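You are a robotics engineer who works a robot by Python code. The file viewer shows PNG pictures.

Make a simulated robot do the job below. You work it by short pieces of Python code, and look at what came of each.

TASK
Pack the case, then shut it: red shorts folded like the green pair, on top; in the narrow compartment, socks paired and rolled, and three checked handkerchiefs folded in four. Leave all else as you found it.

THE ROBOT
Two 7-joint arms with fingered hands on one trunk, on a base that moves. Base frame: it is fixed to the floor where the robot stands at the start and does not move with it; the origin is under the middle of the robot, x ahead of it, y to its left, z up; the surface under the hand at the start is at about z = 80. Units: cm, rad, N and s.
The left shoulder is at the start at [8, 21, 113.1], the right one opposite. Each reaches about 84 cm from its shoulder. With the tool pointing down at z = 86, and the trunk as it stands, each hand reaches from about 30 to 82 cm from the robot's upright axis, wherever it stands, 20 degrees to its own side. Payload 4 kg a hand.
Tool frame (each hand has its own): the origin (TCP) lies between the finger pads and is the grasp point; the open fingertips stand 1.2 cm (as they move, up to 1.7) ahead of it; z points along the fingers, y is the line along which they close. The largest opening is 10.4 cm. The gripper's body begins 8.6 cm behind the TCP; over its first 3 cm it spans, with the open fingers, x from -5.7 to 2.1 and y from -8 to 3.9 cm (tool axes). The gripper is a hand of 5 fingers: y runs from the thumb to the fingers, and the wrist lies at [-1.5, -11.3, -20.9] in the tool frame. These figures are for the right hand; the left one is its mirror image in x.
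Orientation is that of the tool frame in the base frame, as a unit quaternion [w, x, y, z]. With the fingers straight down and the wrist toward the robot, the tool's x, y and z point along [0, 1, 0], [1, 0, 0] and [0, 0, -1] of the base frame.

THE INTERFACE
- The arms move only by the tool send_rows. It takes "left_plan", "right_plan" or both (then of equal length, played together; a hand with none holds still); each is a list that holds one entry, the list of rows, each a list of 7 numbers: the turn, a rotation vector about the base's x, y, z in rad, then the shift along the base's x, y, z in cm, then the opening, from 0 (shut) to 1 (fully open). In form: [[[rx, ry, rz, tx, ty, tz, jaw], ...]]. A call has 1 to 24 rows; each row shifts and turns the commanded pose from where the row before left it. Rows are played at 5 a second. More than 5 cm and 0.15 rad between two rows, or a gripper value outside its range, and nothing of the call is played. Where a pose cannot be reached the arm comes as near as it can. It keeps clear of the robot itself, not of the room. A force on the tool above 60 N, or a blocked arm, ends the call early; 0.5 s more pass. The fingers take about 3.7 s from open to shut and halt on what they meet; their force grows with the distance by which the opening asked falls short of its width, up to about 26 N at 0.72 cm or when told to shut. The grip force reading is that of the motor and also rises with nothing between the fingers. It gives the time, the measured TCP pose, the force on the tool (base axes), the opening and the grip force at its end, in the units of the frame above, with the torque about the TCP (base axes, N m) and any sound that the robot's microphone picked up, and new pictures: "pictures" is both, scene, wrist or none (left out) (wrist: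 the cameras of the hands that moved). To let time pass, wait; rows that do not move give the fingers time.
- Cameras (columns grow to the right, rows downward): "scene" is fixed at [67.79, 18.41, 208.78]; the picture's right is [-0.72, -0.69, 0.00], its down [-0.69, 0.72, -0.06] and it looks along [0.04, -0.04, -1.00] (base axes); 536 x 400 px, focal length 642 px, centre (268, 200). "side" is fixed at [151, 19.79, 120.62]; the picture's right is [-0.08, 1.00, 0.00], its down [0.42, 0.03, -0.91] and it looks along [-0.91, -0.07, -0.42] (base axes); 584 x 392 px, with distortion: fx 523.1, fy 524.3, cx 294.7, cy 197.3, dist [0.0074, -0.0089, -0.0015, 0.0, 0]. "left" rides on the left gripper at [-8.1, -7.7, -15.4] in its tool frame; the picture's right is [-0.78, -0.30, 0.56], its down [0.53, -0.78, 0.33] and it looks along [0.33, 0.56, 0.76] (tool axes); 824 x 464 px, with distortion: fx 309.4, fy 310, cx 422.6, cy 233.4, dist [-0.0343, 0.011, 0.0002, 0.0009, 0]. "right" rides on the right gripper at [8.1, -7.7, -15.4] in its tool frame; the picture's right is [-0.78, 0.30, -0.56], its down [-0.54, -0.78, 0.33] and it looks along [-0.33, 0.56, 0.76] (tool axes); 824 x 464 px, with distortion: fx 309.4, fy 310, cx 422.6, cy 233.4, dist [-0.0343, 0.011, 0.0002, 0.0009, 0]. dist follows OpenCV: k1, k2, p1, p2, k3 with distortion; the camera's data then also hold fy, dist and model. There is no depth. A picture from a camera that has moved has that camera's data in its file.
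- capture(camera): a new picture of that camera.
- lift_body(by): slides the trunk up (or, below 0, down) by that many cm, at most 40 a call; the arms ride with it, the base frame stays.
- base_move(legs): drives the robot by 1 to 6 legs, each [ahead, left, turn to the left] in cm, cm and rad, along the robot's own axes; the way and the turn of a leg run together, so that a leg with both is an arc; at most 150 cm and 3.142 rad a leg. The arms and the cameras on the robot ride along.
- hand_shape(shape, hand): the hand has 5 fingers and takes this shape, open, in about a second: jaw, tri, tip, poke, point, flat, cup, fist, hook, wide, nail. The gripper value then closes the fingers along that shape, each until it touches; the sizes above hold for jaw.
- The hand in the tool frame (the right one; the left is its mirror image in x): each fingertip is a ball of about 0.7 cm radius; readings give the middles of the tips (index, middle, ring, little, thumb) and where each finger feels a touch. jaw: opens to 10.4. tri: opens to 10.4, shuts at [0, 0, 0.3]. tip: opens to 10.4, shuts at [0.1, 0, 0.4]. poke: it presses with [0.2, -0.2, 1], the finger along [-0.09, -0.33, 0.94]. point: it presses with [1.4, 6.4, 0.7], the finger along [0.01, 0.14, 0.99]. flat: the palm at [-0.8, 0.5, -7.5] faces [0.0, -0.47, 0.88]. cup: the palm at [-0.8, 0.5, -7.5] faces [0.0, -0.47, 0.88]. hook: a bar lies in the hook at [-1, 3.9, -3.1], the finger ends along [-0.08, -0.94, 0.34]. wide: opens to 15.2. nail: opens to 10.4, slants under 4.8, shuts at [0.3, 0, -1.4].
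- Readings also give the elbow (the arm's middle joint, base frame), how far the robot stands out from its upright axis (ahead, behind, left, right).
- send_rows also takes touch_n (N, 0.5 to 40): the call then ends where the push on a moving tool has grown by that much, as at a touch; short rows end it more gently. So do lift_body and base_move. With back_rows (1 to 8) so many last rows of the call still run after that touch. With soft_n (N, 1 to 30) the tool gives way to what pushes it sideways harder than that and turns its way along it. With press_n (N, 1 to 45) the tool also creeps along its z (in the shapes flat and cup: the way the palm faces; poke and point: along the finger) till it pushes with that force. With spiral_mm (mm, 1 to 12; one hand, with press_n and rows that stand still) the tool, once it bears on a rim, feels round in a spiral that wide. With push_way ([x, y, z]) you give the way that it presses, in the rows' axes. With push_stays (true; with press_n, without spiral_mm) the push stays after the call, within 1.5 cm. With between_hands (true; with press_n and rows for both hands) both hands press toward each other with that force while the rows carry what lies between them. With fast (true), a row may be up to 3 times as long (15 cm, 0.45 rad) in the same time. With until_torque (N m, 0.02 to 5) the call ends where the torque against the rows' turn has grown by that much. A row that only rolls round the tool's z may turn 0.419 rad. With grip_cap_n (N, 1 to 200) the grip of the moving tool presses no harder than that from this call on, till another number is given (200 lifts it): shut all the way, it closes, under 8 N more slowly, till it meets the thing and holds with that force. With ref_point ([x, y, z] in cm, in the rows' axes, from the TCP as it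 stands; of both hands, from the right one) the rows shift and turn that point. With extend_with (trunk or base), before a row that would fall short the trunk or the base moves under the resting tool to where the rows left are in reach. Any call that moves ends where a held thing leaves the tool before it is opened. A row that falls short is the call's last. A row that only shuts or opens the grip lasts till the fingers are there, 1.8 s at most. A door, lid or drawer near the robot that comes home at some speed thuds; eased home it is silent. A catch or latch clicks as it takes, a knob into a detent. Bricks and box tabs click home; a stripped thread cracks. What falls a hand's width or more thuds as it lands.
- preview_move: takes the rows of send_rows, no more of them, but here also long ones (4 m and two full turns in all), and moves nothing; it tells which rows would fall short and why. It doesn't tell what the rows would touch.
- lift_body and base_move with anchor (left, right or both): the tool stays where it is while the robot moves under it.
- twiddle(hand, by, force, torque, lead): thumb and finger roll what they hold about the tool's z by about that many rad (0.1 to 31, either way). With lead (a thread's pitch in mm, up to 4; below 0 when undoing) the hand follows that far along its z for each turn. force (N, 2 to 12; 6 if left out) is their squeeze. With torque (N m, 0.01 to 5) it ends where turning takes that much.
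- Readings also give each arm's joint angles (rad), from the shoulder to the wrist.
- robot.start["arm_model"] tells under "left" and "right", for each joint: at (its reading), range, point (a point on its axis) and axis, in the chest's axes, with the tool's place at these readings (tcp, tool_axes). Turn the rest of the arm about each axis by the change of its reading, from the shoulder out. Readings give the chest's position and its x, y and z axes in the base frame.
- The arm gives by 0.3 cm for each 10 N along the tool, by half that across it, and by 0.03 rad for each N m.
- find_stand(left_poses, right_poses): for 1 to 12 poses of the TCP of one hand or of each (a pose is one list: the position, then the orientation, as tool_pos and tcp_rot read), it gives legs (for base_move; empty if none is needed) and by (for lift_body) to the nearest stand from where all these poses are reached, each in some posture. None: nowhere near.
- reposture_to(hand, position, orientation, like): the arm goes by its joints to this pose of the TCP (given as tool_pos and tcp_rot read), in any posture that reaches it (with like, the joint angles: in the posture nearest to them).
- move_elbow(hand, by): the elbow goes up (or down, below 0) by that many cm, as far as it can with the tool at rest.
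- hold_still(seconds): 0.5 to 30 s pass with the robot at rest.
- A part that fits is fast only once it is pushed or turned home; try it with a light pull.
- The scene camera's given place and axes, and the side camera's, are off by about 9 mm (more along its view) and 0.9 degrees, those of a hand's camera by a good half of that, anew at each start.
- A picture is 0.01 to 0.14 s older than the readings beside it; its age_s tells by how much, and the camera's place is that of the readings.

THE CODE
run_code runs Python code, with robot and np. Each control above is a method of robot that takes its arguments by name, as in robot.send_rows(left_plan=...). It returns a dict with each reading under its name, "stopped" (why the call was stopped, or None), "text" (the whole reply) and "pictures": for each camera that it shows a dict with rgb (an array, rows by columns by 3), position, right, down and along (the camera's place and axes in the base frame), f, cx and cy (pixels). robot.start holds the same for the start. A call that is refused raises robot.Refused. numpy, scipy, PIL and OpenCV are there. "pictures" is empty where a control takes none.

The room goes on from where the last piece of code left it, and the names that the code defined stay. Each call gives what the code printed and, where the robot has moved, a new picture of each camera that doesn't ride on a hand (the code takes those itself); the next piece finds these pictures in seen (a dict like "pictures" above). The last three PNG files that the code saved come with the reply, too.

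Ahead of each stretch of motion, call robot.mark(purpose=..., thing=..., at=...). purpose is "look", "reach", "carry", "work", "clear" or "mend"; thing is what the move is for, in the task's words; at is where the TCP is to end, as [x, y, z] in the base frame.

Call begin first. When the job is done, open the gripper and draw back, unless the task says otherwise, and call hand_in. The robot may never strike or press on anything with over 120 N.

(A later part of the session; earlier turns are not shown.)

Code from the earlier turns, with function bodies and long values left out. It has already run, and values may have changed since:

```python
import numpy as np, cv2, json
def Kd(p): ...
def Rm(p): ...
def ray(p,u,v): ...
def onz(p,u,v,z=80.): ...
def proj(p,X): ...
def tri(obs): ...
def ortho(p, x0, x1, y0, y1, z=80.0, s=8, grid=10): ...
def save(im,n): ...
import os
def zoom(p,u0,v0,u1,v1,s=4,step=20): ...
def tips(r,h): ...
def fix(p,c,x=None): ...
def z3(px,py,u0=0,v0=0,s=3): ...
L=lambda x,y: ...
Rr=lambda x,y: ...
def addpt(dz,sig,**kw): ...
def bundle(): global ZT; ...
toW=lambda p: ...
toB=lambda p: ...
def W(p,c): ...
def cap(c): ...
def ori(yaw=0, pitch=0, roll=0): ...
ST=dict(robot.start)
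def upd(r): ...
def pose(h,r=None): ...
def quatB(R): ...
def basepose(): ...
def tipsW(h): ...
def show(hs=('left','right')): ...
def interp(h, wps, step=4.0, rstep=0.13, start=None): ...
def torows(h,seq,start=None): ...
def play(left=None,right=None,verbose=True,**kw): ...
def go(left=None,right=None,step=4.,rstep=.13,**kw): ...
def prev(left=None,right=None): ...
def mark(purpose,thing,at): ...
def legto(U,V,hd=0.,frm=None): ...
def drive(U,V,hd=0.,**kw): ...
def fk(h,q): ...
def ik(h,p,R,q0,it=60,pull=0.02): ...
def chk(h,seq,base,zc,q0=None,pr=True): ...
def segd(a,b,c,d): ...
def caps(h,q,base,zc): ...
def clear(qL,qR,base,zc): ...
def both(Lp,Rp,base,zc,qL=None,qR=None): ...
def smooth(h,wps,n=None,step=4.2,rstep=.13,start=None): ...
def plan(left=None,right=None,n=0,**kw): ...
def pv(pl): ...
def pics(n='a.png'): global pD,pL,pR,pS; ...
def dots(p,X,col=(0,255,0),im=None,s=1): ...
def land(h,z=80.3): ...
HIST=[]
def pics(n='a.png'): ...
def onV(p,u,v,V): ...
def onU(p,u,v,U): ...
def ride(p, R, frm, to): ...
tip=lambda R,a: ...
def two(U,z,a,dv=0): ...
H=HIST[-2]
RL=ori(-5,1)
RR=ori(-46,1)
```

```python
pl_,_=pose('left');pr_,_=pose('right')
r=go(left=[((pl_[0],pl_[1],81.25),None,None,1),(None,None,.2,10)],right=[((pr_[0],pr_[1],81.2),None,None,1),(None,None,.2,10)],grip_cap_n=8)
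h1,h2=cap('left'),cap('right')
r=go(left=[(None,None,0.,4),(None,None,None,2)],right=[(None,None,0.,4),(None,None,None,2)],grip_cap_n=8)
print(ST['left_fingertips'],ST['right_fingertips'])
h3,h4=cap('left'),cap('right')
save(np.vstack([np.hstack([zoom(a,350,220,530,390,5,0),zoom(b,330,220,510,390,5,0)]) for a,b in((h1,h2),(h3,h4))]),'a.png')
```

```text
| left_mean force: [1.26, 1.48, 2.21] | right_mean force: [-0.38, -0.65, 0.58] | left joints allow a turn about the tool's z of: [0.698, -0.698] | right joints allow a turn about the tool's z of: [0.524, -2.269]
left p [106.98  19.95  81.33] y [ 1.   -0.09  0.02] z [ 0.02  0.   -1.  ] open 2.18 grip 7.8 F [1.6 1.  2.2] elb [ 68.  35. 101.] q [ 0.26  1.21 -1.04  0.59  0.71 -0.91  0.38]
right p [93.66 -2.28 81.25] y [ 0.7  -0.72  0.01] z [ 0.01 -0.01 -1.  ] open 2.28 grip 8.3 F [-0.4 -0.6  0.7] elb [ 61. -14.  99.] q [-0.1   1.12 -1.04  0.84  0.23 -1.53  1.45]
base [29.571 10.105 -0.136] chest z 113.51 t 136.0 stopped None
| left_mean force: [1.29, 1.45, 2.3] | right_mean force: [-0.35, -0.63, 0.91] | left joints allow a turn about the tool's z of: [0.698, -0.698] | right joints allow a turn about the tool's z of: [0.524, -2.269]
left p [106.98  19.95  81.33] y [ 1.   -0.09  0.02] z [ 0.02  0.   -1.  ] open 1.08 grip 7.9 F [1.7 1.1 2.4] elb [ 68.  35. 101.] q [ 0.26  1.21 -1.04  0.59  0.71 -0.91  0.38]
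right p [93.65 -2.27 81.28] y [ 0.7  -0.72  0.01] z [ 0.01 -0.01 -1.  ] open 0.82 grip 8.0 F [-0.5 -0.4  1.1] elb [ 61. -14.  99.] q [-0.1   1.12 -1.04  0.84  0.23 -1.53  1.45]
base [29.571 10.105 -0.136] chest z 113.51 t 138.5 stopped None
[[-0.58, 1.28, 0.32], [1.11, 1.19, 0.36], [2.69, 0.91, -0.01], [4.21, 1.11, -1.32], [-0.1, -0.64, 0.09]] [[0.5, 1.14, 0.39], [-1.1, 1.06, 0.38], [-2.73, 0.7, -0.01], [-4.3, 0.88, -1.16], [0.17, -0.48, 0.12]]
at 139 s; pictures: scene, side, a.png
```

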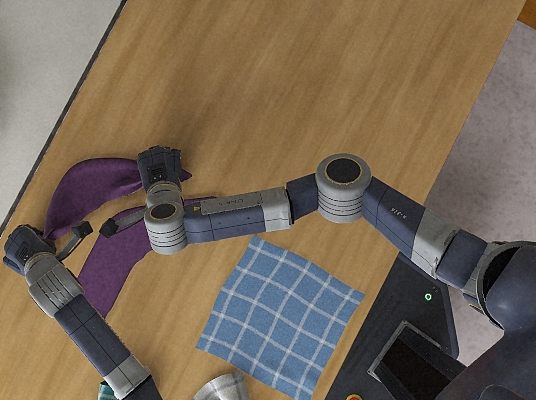

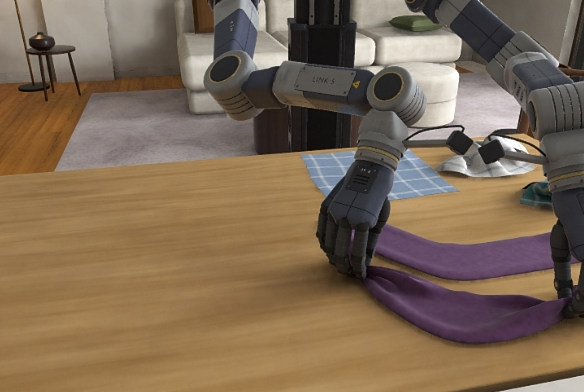

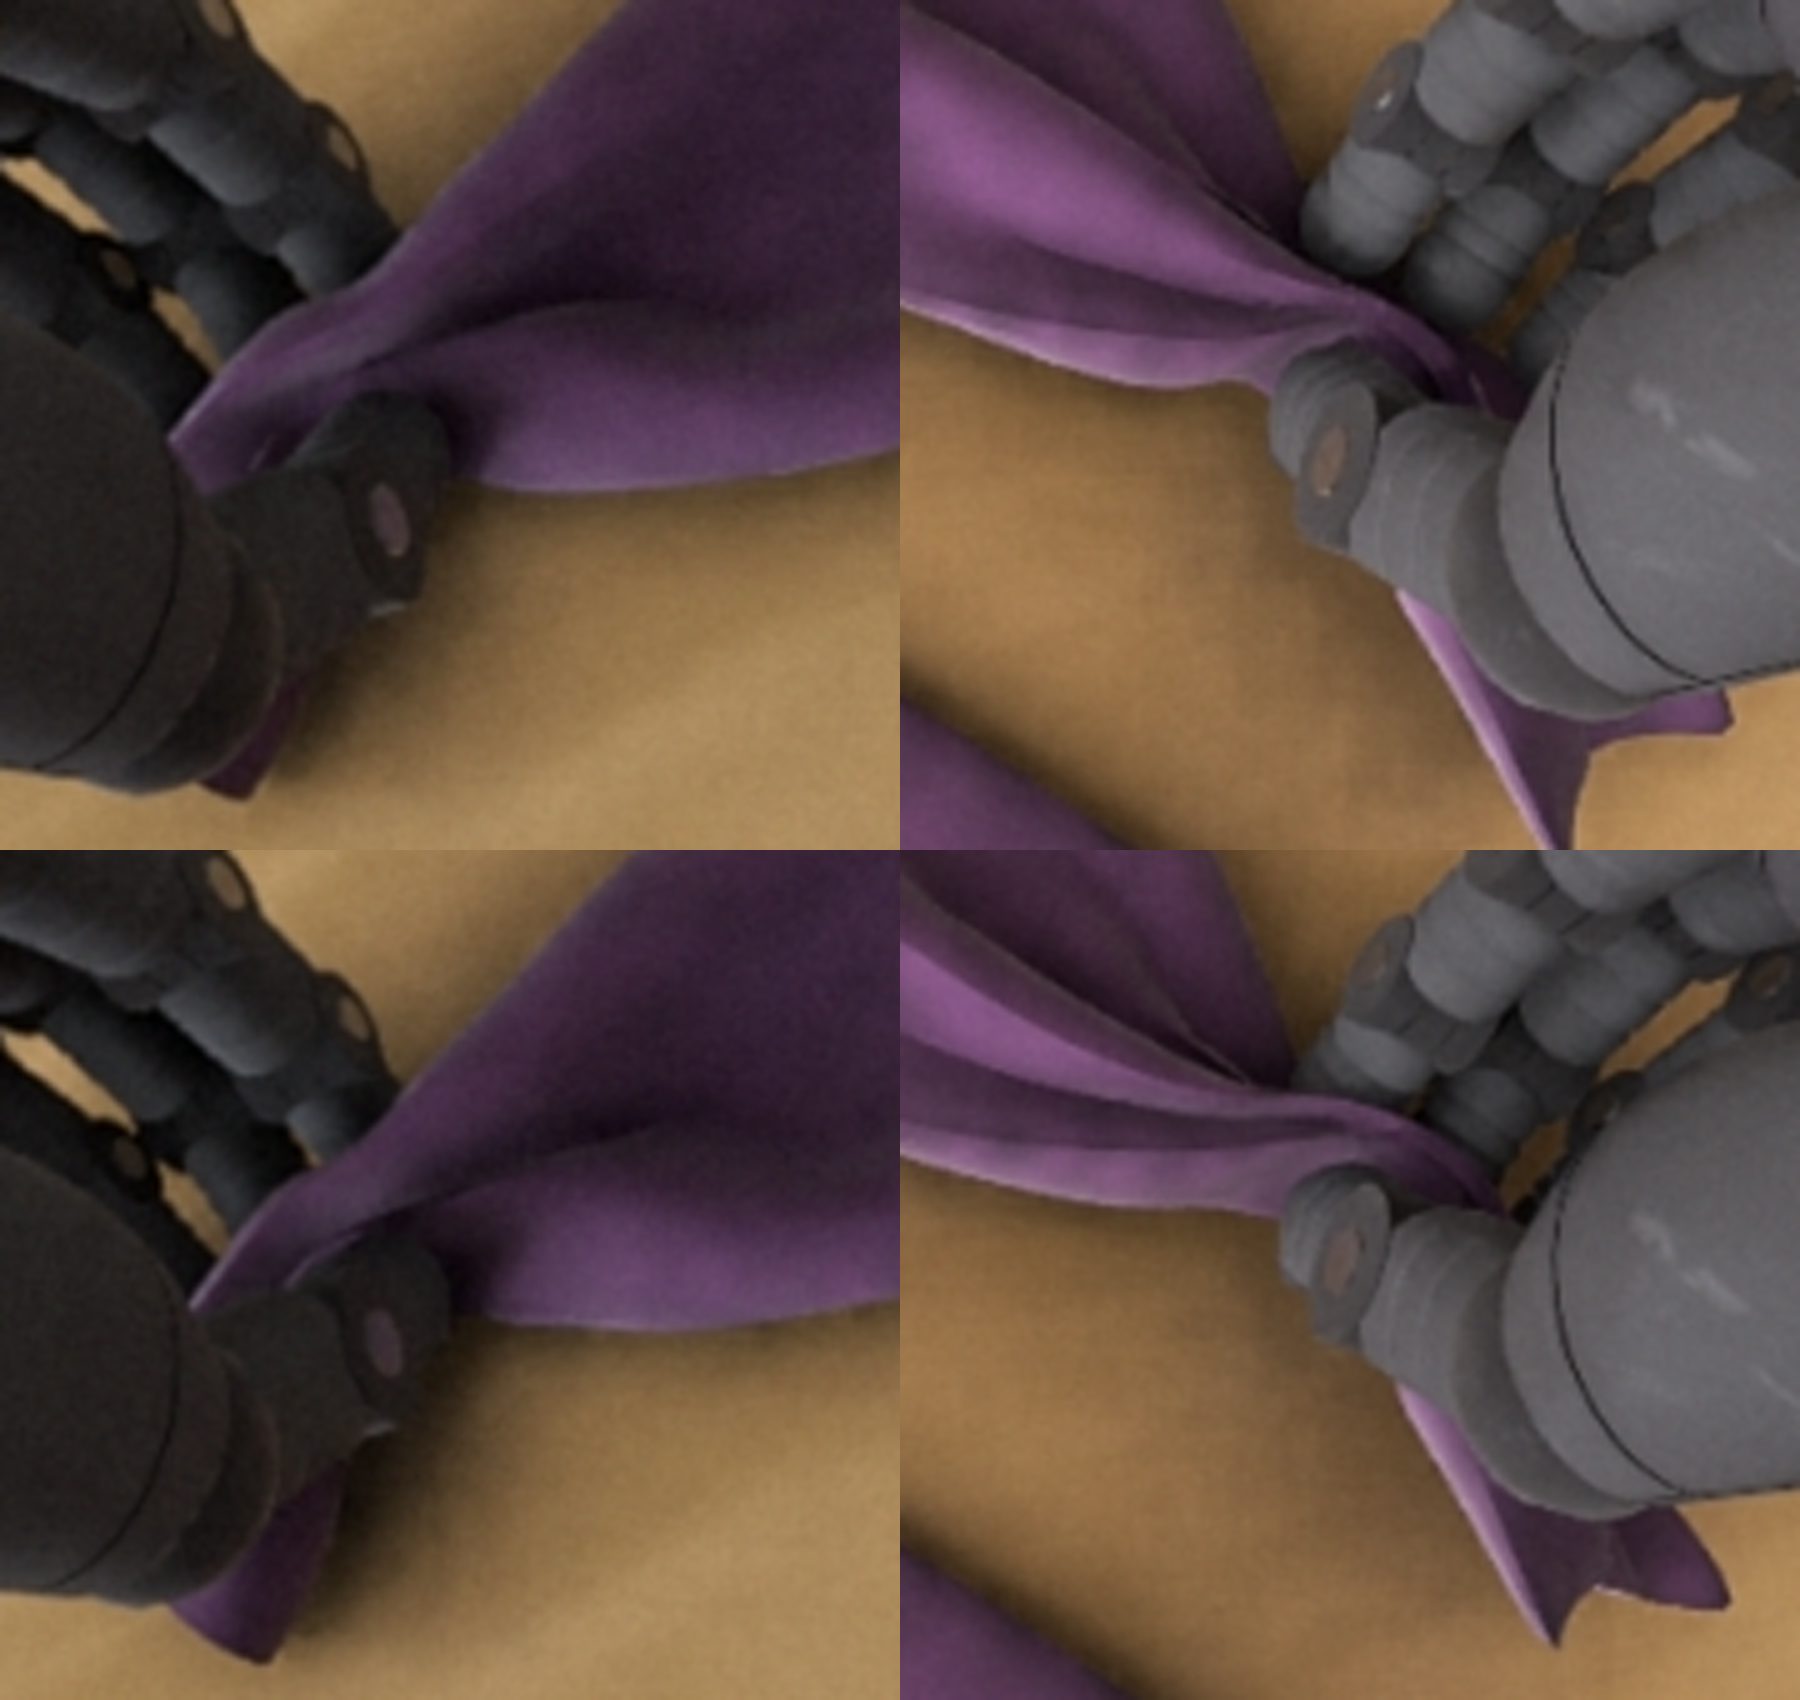

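```python
mark('carry','socks, one onto the other',(81.3,1.5,82))
pl=plan(left=[((106.3,20.5,87),None,None),((101,23.5,90),None,None),((97,24.5,90),None,None)],right=[((93,-1.8,87),None,None),((88,-.3,90),None,None),((84.3,.1,90),None,None)],n=13)
r=play(**pl);pics()
save(np.hstack([ortho(pS,68,118,-16,38,z=81,s=14,grid=5),cv2.resize(pD['rgb'][100:380,280:584],(760,700))]),'b.png')
```

```text
| left joints allow a turn about the tool's z of: [1.571, -1.92] | right joints allow a turn about the tool's z of: [1.396, -3.316]
left p [96.98 24.6  89.93] y [ 1.   -0.09  0.02] z [ 0.02  0.   -1.  ] open 1.08 grip 8.3 F [ 0.9 -0.8  0.8] elb [63. 44. 99.] q [ 0.64  1.14 -1.06  1.33  0.67 -1.32  0.51]
right p [84.33  0.12 89.97] y [ 0.7  -0.72  0.01] z [ 0.01 -0.01 -1.  ] open 0.77 grip 7.8 F [ 2.  -1.1 -0.1] elb [ 61. -17.  99.] q [-0.02  1.11 -1.03  1.35  0.24 -1.98  1.5 ]
base [29.58  10.102 -0.136] chest z 113.44 t 141.8 stopped None
at 142 s; pictures: scene, side, a.png, b.png
```

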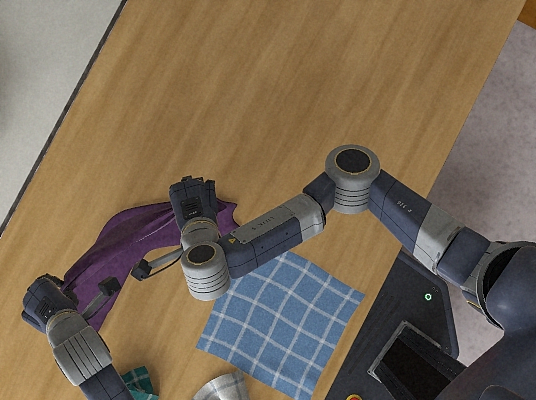

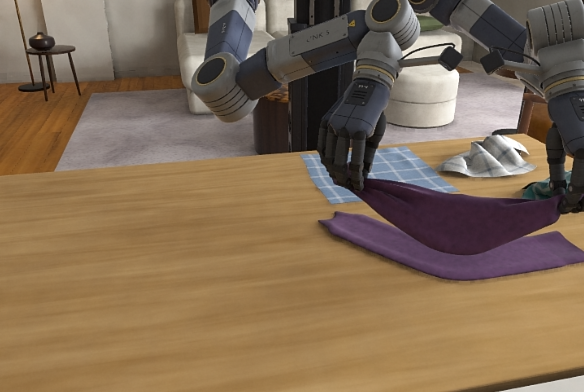

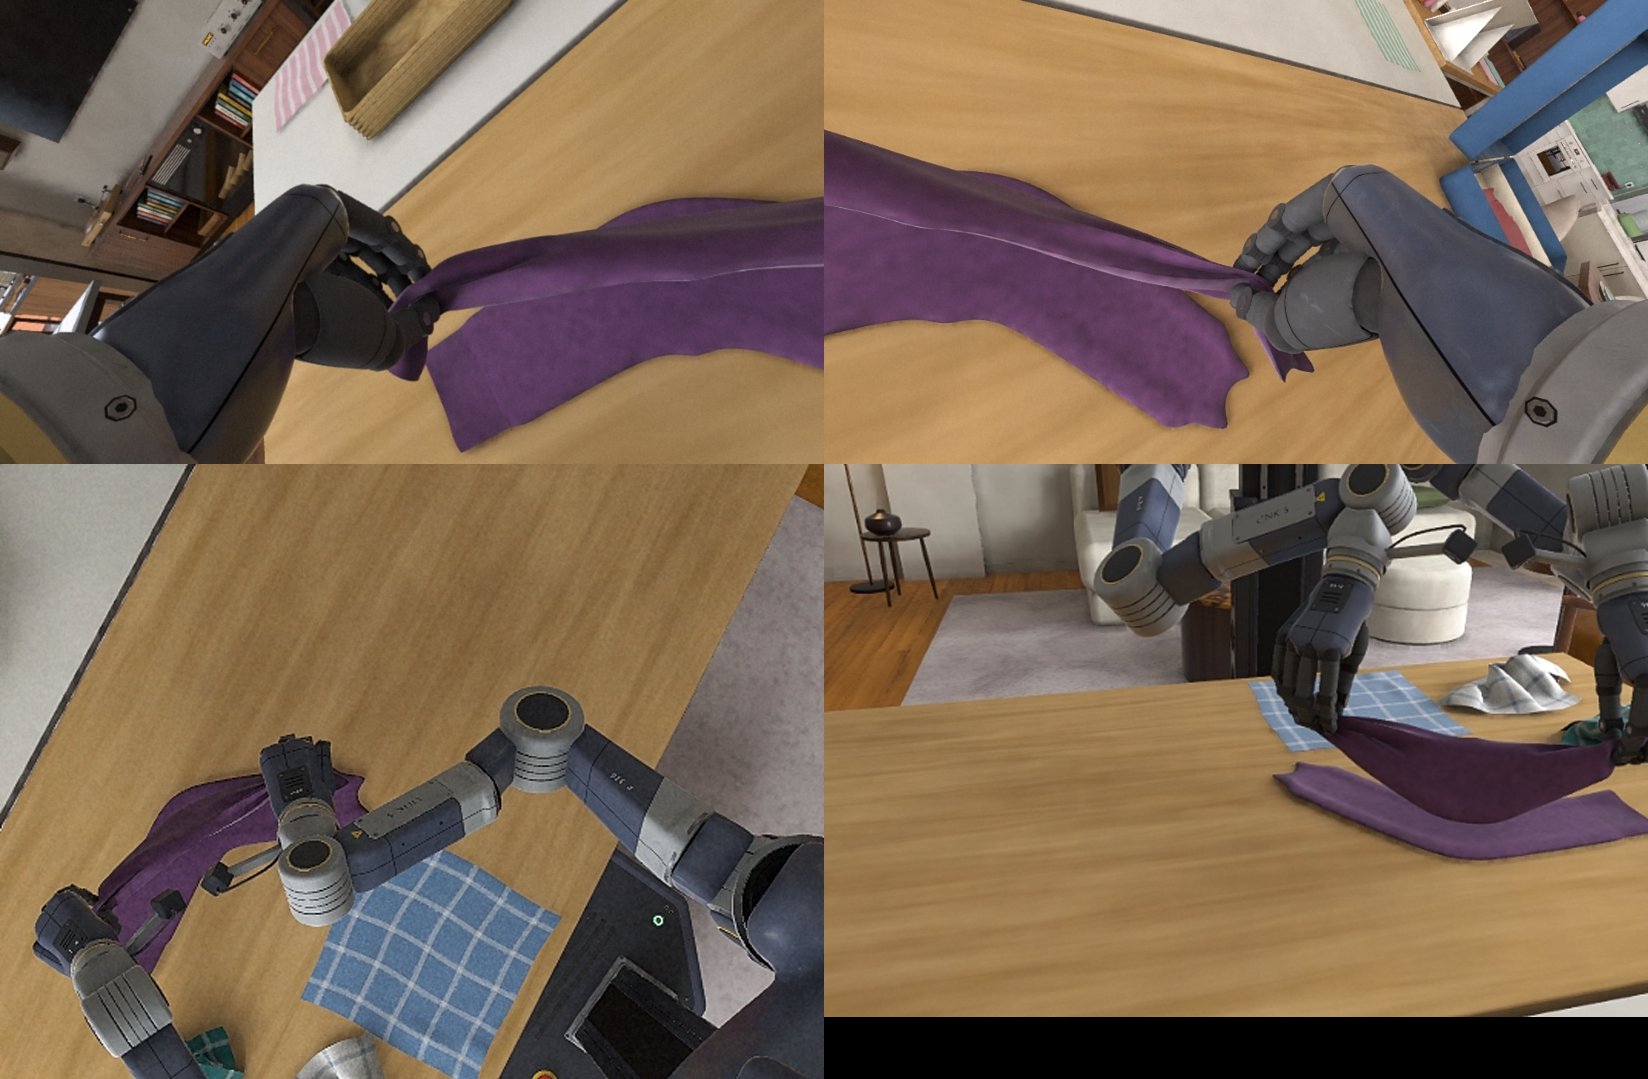

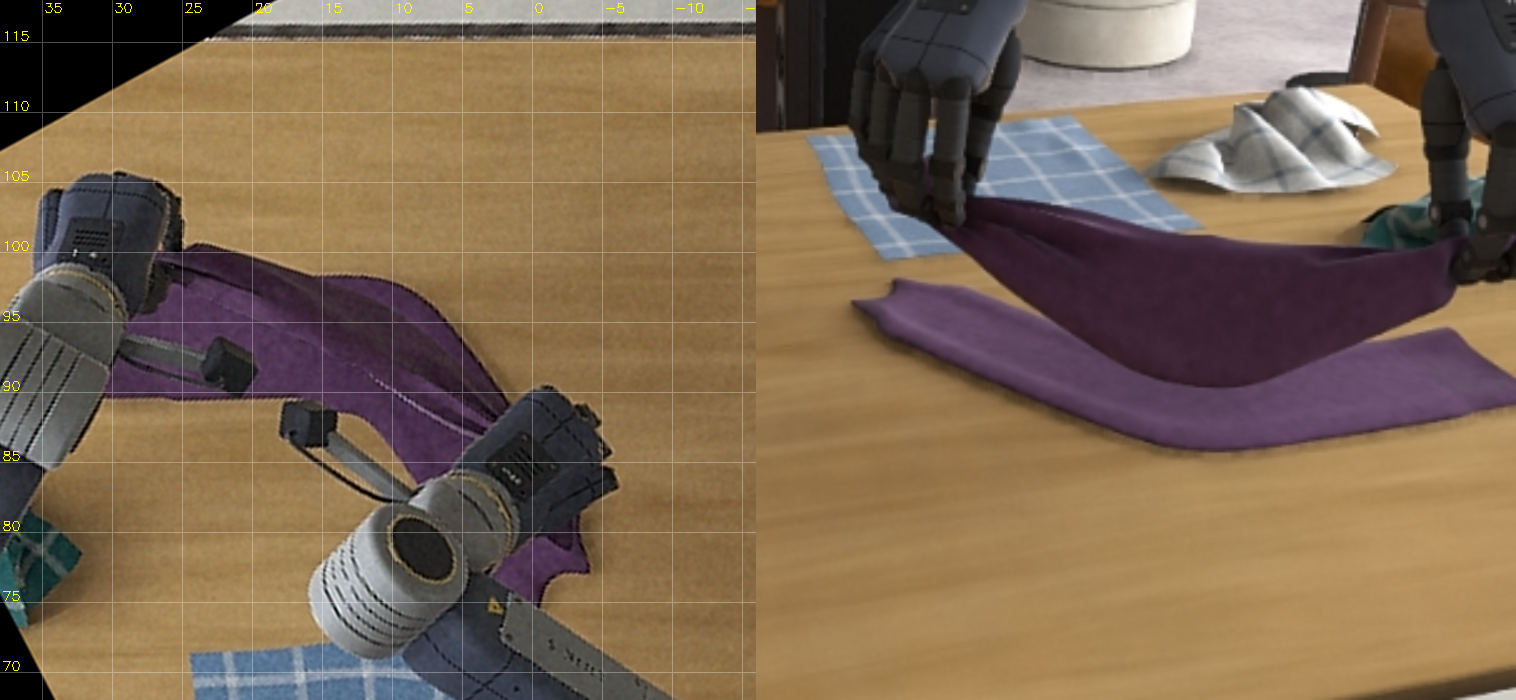

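```python
pl=plan(left=[((99.2,23.6,88.2),None,None),((96.3,24.8,85.2),None,None),((93.7,25.9,82.4),None,None)],right=[((86.6,-.9,88.2),None,None),((83.8,.3,85.2),None,None),((81.1,1.4,82.4),ori(-46,3),None)],n=12)
pv(pl)
r=play(**pl);pics()
save(np.hstack([ortho(pL,70,108,-10,38,z=81.2,s=17,grid=5),ortho(pR,70,108,-10,38,z=81.2,s=17,grid=5)]),'b.png')
```

```text
12 rows: every row is in reach
left fingertips at the last pose, as now bent (base frame): [[83.7, 51.4, 82.2], [83.3, 53.1, 82.2], [82.7, 54.6, 82.5], [82.5, 56.1, 83.8], [81.8, 51.5, 82.3]]
right fingertips at the last pose, as now bent (base frame): [[78.5, 24.7, 82.1], [77.7, 23.2, 82.0], [76.5, 22.0, 82.4], [75.7, 20.6, 83.6], [76.8, 25.0, 82.2]]
| left joints allow a turn about the tool's z of: [1.92, -2.094] | right joints allow a turn about the tool's z of: [0.175, -4.189]
left p [93.63 25.86 82.46] y [ 1.   -0.09  0.02] z [ 0.02  0.   -1.  ] open 1.08 grip 8.1 F [0.7 0.7 1.1] elb [59. 45. 95.] q [ 0.77  0.94 -1.17  1.44  0.55 -1.22  0.52]
right p [81.03  1.41 82.4 ] y [ 0.69 -0.72  0.05] z [ 0.04 -0.04 -1.  ] open 0.77 grip 8.1 F [ 2.8  0.2 -1.9] elb [ 58. -16.  94.] q [-0.01  0.92 -1.15  1.4   0.12 -1.92  1.64]
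base [29.58  10.102 -0.136] chest z 113.54 t 145.2 stopped None
at 145 s; pictures: scene, side, a.png, b.png
```

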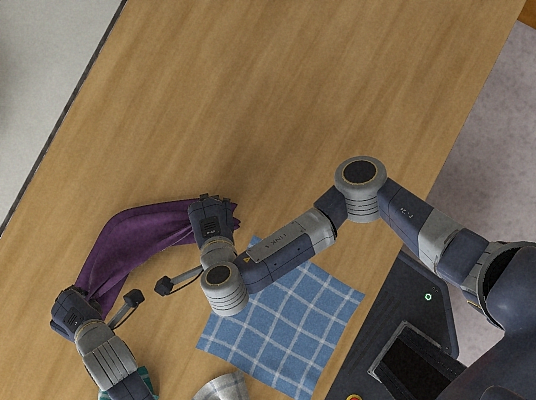

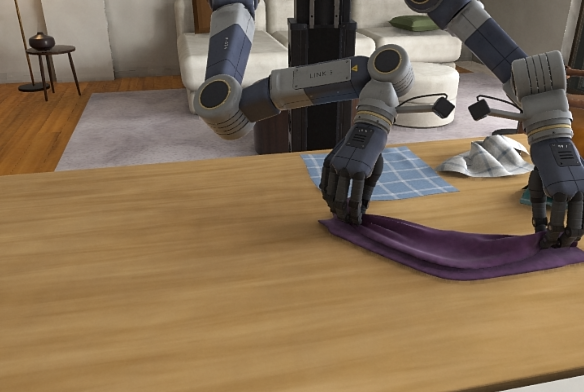

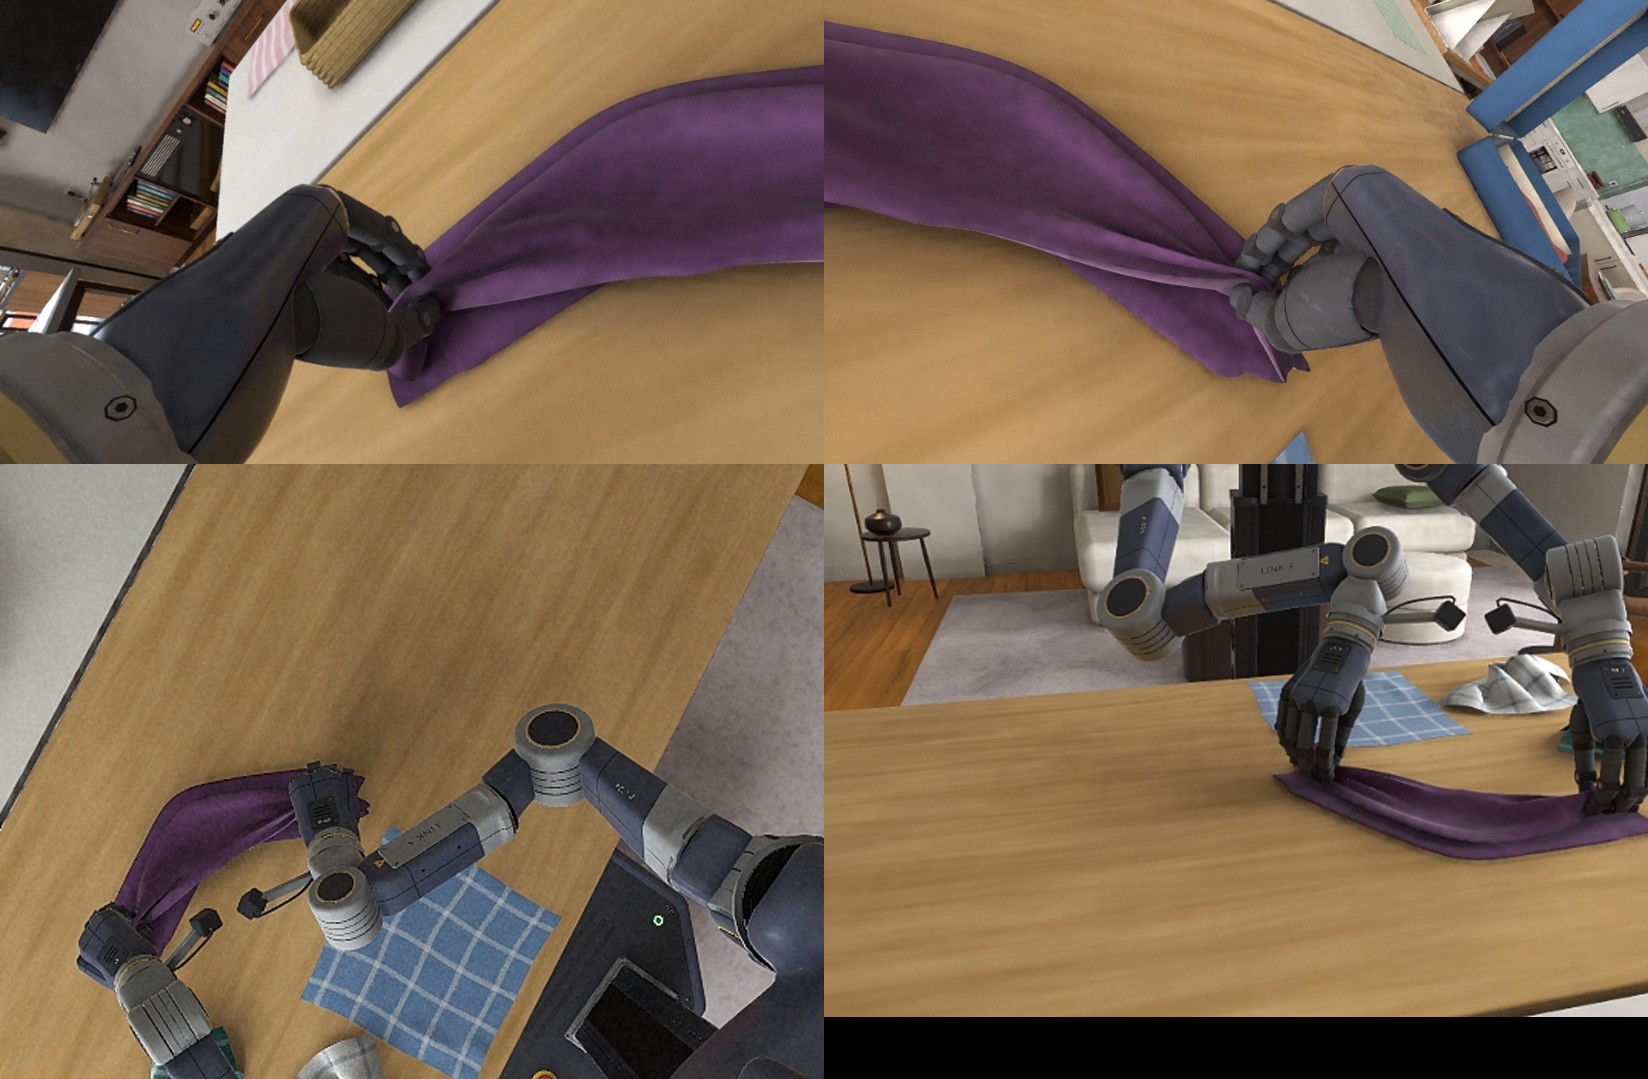

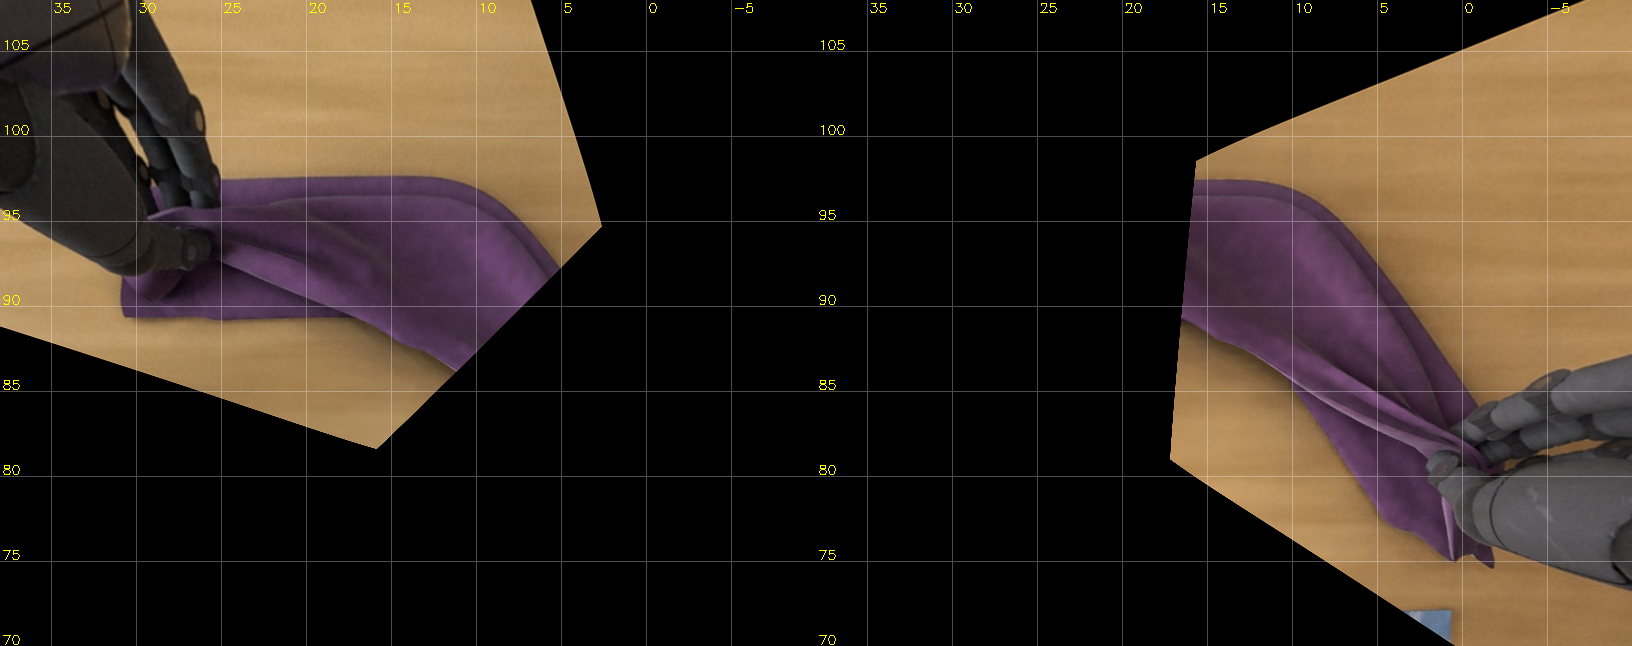

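```python
mark('clear','socks',(76,-5,92))
r=go(left=[((93.7,25.9,82.0),None,.1,2),(None,None,.62,9),((93,26.5,87),None,None,3),((86,33,94),ori(-15,10),None,3)],right=[((81.2,1.4,82.0),None,.1,2),(None,None,.62,9),((81,1,87),ori(-40,6),None,3),((76,-7,93),ori(-20,10),None,3)])
pics()
save(np.hstack([ortho(pS,68,108,-10,38,z=81.2,s=17,grid=5),cv2.resize(pD['rgb'][150:350,300:584],(965,680),interpolation=cv2.INTER_CUBIC)]),'b.png')
```

```text
| left joints allow a turn about the tool's z of: [3.142, -1.222] | right joints allow a turn about the tool's z of: [0.175, -4.189]
left p [86.01 32.94 94.09] y [ 0.95 -0.26  0.17] z [ 0.17 -0.04 -0.98] open 6.43 grip 0.0 F [1.4 0.4 1. ] elb [51. 52. 95.] q [ 1.18  0.97 -1.08  1.87  0.85 -1.34  0.21]
right p [76.04 -6.98 93.01] y [ 0.92 -0.34  0.18] z [ 0.17 -0.06 -0.98] open 6.65 grip 0.0 F [ 0.3  1.3 -1.9] elb [ 53. -28.  96.] q [ 0.51  0.98 -1.26  2.05  0.24 -1.88  1.17]
base [29.571 10.105 -0.136] chest z 113.47 t 152.2 stopped None
at 152 s; pictures: scene, side, a.png, b.png
```

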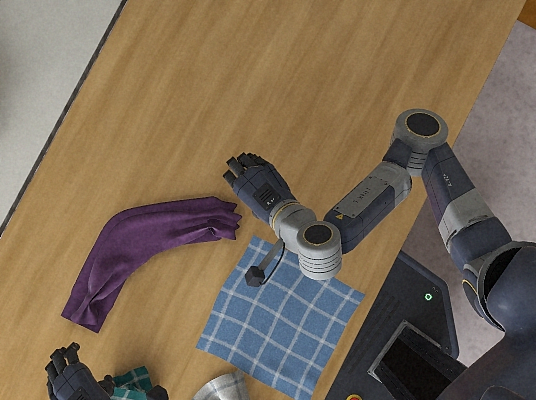

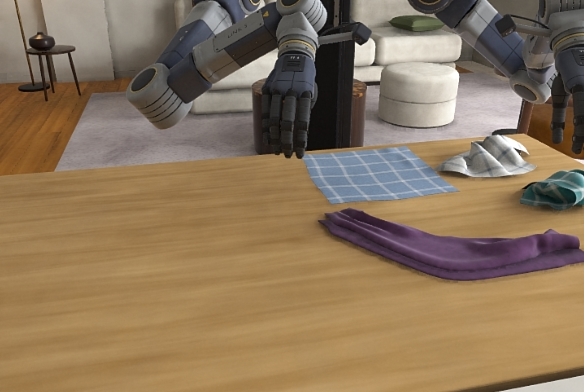

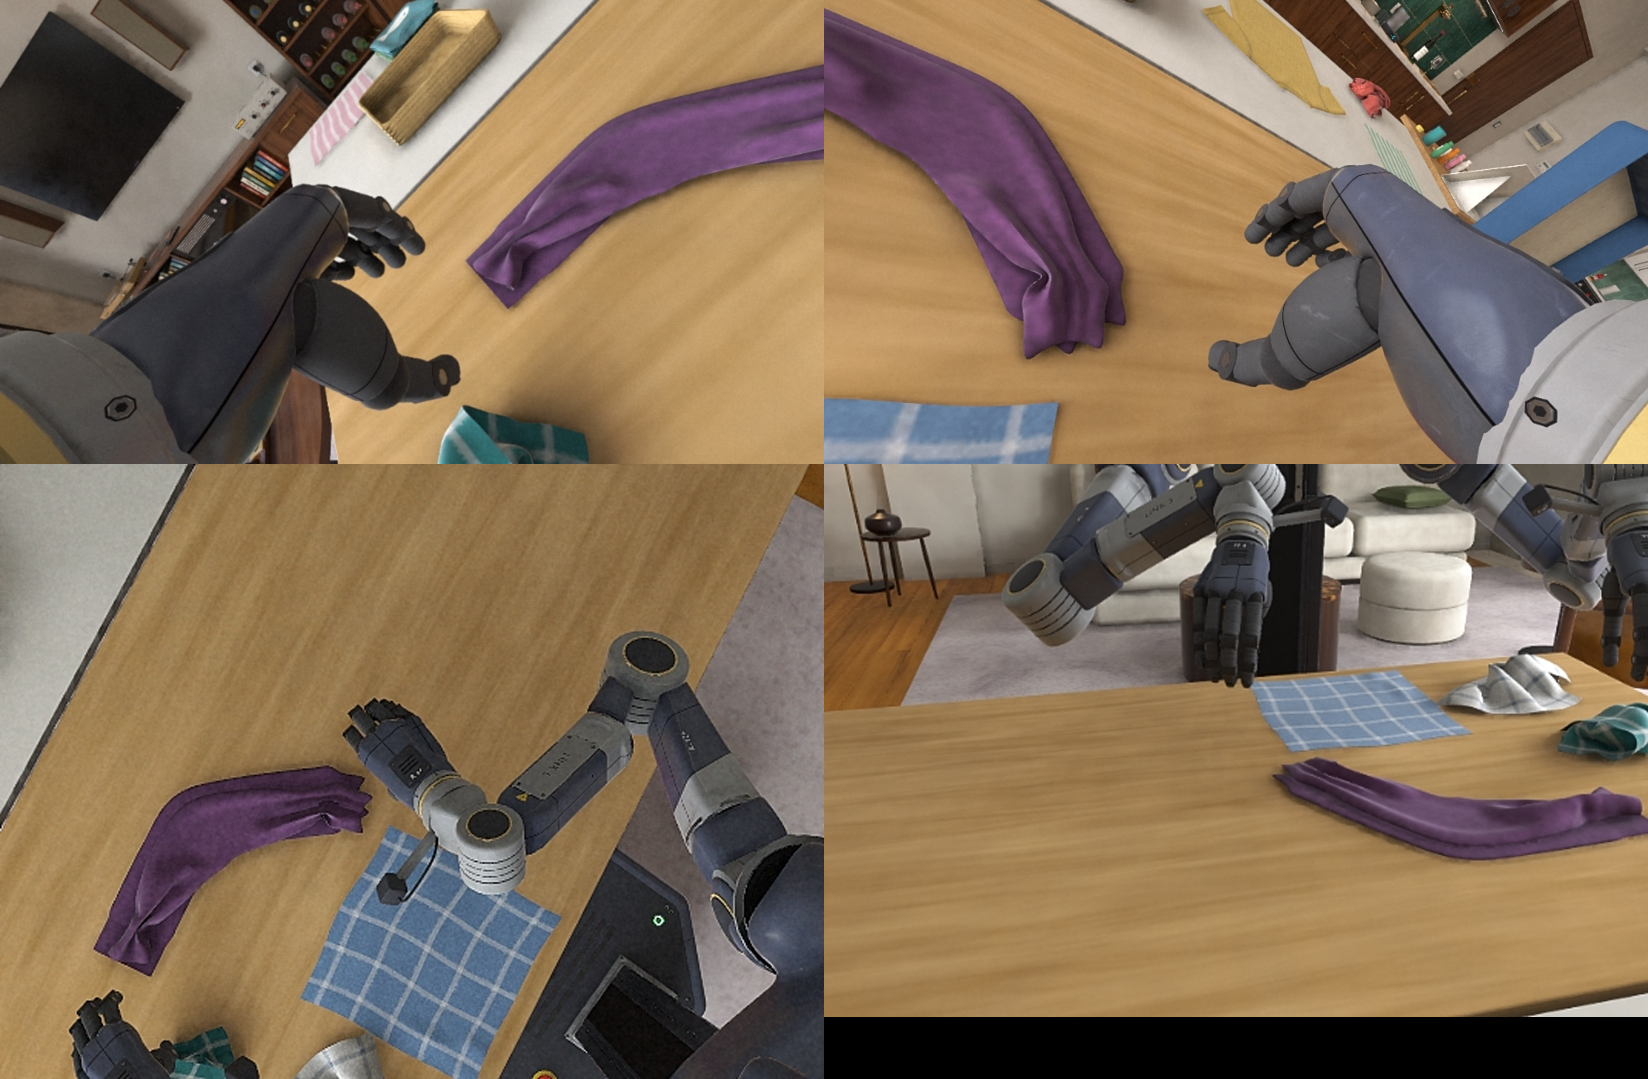

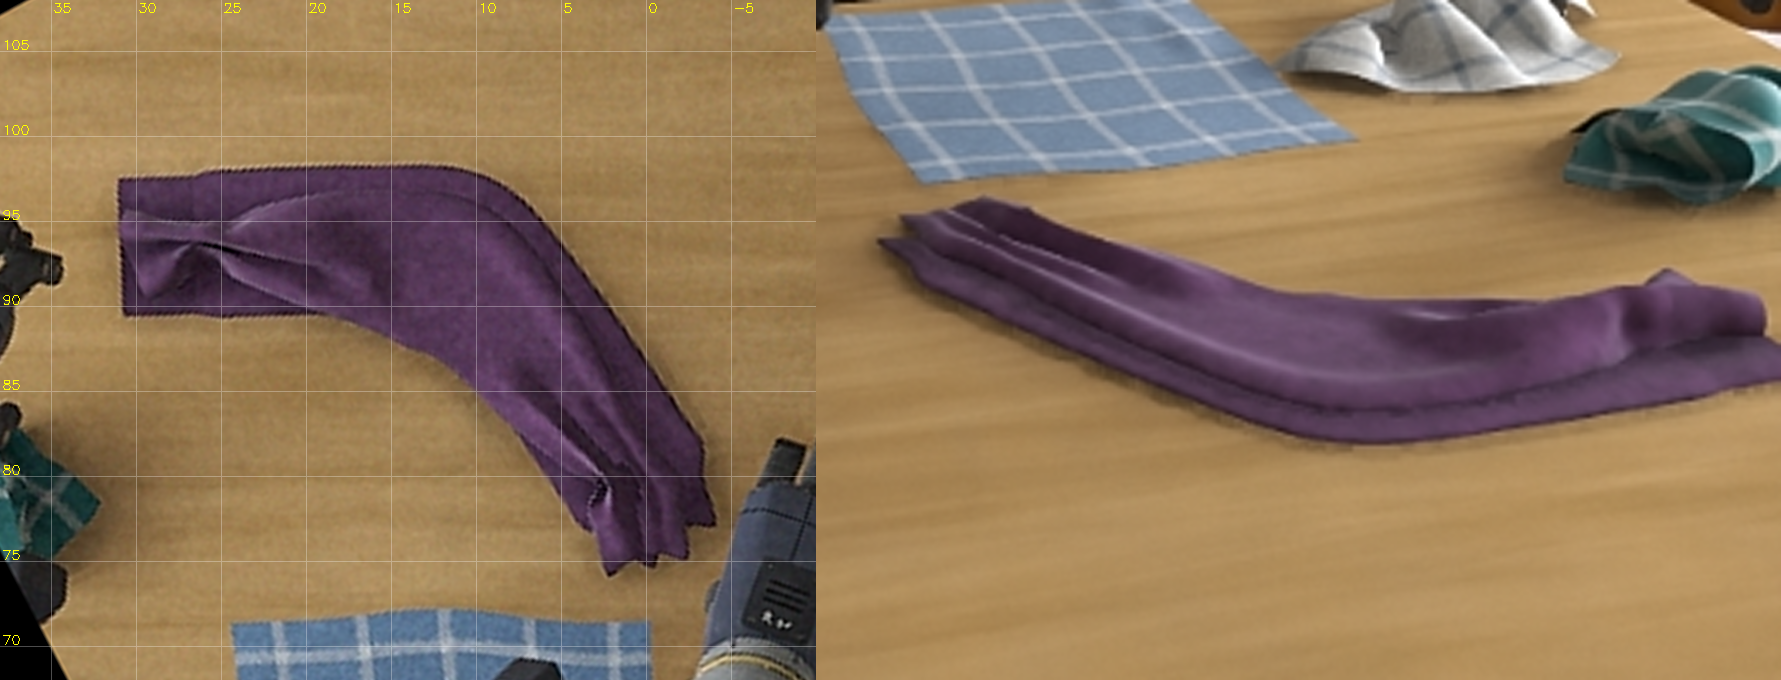

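```python
dv=lambda a:np.array([np.cos(np.radians(a)),np.sin(np.radians(a)),0.])
mark('work','socks, smooth the cuff and reach the toes',(76.6,-.1,81.6))
RL=ori(-3,0);RR=ori(32,7)
pl=plan(left=[((93,27,88),RL,.1),((93.9,26.2,84.5),RL,.03),((93.9,26.2,81.9),RL,.03)],right=[((75.5,-2,88),ori(20,7),.48),((76.6,-.1,85),RR,.44)],n=11)
pv(pl)
r=play(**pl,verbose=False)
r=go(left=[((93.8,26.2,81.85),None,.62,10)],right=[((76.6,-.1,81.75),None,None,10)])
print(tipsW('right').round(2))
pics()
```

```text
11 rows: every row is in reach
left fingertips at the last pose, as now bent (base frame): [[86.5, 52.5, 81.4], [86.0, 54.2, 81.4], [85.6, 55.8, 81.8], [85.5, 57.4, 83.0], [78.6, 51.2, 81.5]]
right fingertips at the last pose, as now bent (base frame): [[75.5, 25.3, 85.0], [76.8, 24.2, 85.0], [78.1, 23.1, 85.4], [79.3, 22.1, 86.6], [70.8, 19.0, 84.2]]
| left joints allow a turn about the tool's z of: [1.745, -2.094] | right joints allow a turn about the tool's z of: [1.396, -3.316]
left p [93.94 26.25 81.67] y [ 1.   -0.05 -0.  ] z [-0. -0. -1.] open 6.55 grip 0.1 F [-0.5 -0.7  0.5] elb [59. 45. 95.] q [ 0.76  0.94 -1.18  1.4   0.55 -1.21  0.55]
right p [76.54 -0.01 81.78] y [0.84 0.52 0.12] z [ 0.1   0.07 -0.99] open 4.63 grip 0.1 F [-0.1 -2.   0. ] elb [ 46. -30.  92.] q [ 0.79  0.82 -1.5   1.84  0.66 -1.06  0.27]
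base [29.571 10.105 -0.136] chest z 113.54 t 158.1 stopped None
[[78.75  2.08 81.7 ]
 [79.72  0.63 81.74]
 [80.56 -0.64 82.09]
 [81.43 -1.93 83.35]
 [73.95 -1.63 81.15]]
at 158 s; pictures: scene, side, a.png
```

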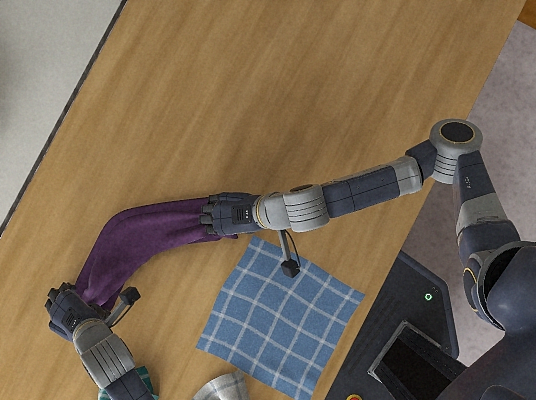

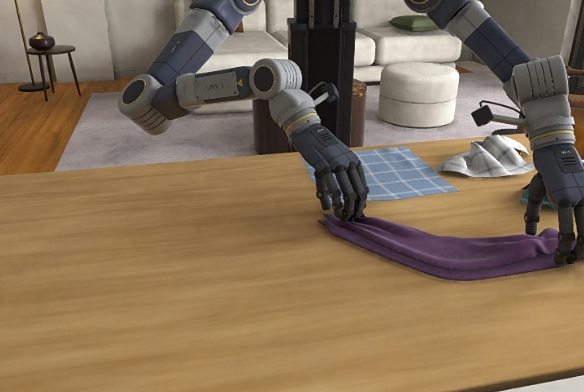

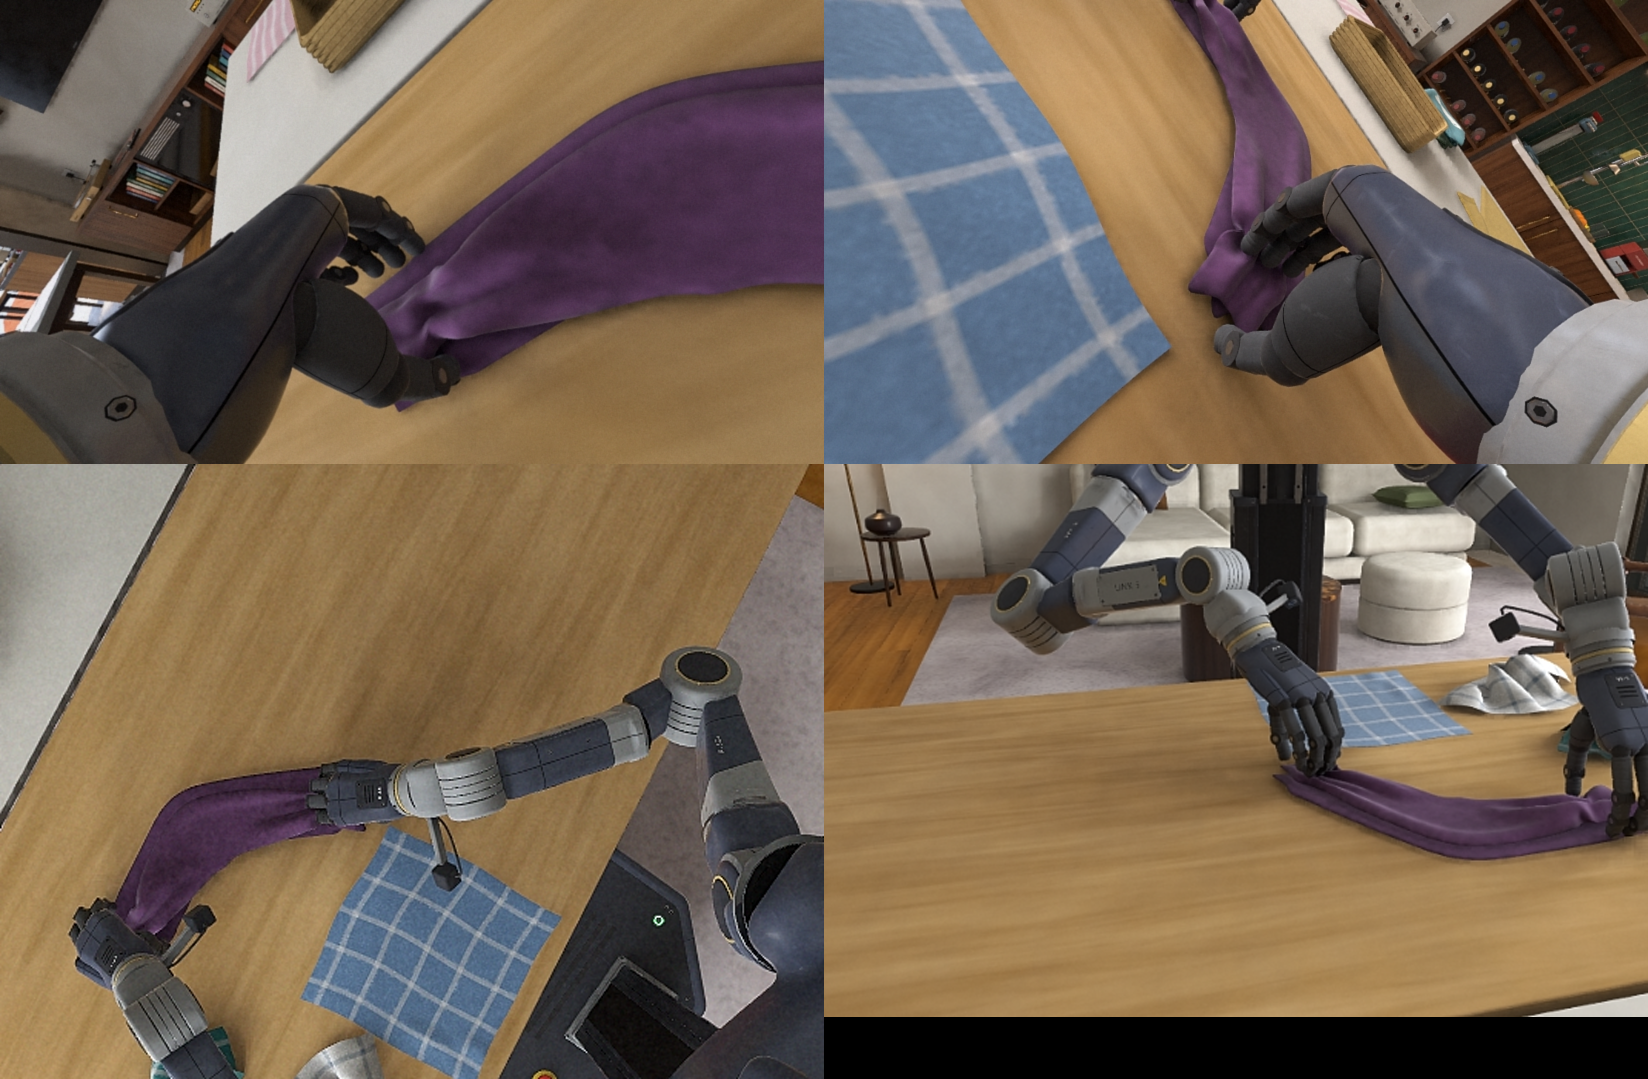

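```python
def vcam(h,p,R):
    c=pL if h=='left' else pR;p0,R0=pose(h,HIST[-1]['st']);T=R*R0.inv();q=dict(c)
    q['position']=np.array(p,float)+T.apply(c['position']-p0)
    for k in('right','down','along'): q[k]=T.apply(c[k])
    return q
for yw in(-35,-50,-65): print(yw,proj(vcam('left',(80,27,90),ori(yw,10)),[(77,0,82),(86,6,83),(94,15,83)]).round(0).tolist())
mark('work','socks, roll from the toes',(80,2,83))
pl=plan(left=[((93,26.5,87),None,None),((80,27,91),ori(-55,10),None)],right=[((76.6,-.1,81.55),None,None)],n=10)
r=play(**pl,verbose=False)
p0,R0=pose('right');yv=R0.as_matrix()[:,1]
r=go(right=[(p0+yv*1.3,None,.19,8),(None,None,None,1)],grip_cap_n=8)
def rz(n='b.png',c=None,half=9):
    c=pose('right')[0] if c is None else c
    ims=[]
    for p in(pR,pL,pD,pS):
        u,v=proj(p,c)[0];d=np.linalg.norm(p['position']-c);w=int(half*p['f']/d)
        M=np.array([[450/w,0,450-u*450/w],[0,450/w,350-v*450/w]])
        im=cv2.warpAffine(p['rgb'],M,(900,700),flags=cv2.INTER_CUBIC)
        ims.append((255*(im/255.)**.75).astype(np.uint8))
    save(np.vstack([np.hstack(ims[:2]),np.hstack(ims[2:])]),n)
pics('z.png');os.remove('z.png');rz()
```

```text
-35 [[679.0, 57.0], [541.0, 110.0], [441.0, 174.0]]
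-50 [[590.0, 69.0], [489.0, 127.0], [409.0, 200.0]]
-65 [[522.0, 90.0], [446.0, 151.0], [382.0, 229.0]]
| right joints allow a turn about the tool's z of: [1.571, -3.142]
right p [77.69  0.53 81.77] y [0.84 0.52 0.12] z [ 0.1   0.07 -0.99] open 1.7 grip 2.4 F [-0.5 -0.9 -1.3] elb [ 47. -30.  93.] q [ 0.74  0.84 -1.47  1.8   0.67 -1.05  0.28]
base [29.571 10.105 -0.136] chest z 113.51 t 162.9 stopped None
at 163 s; pictures: scene, side, b.png
```

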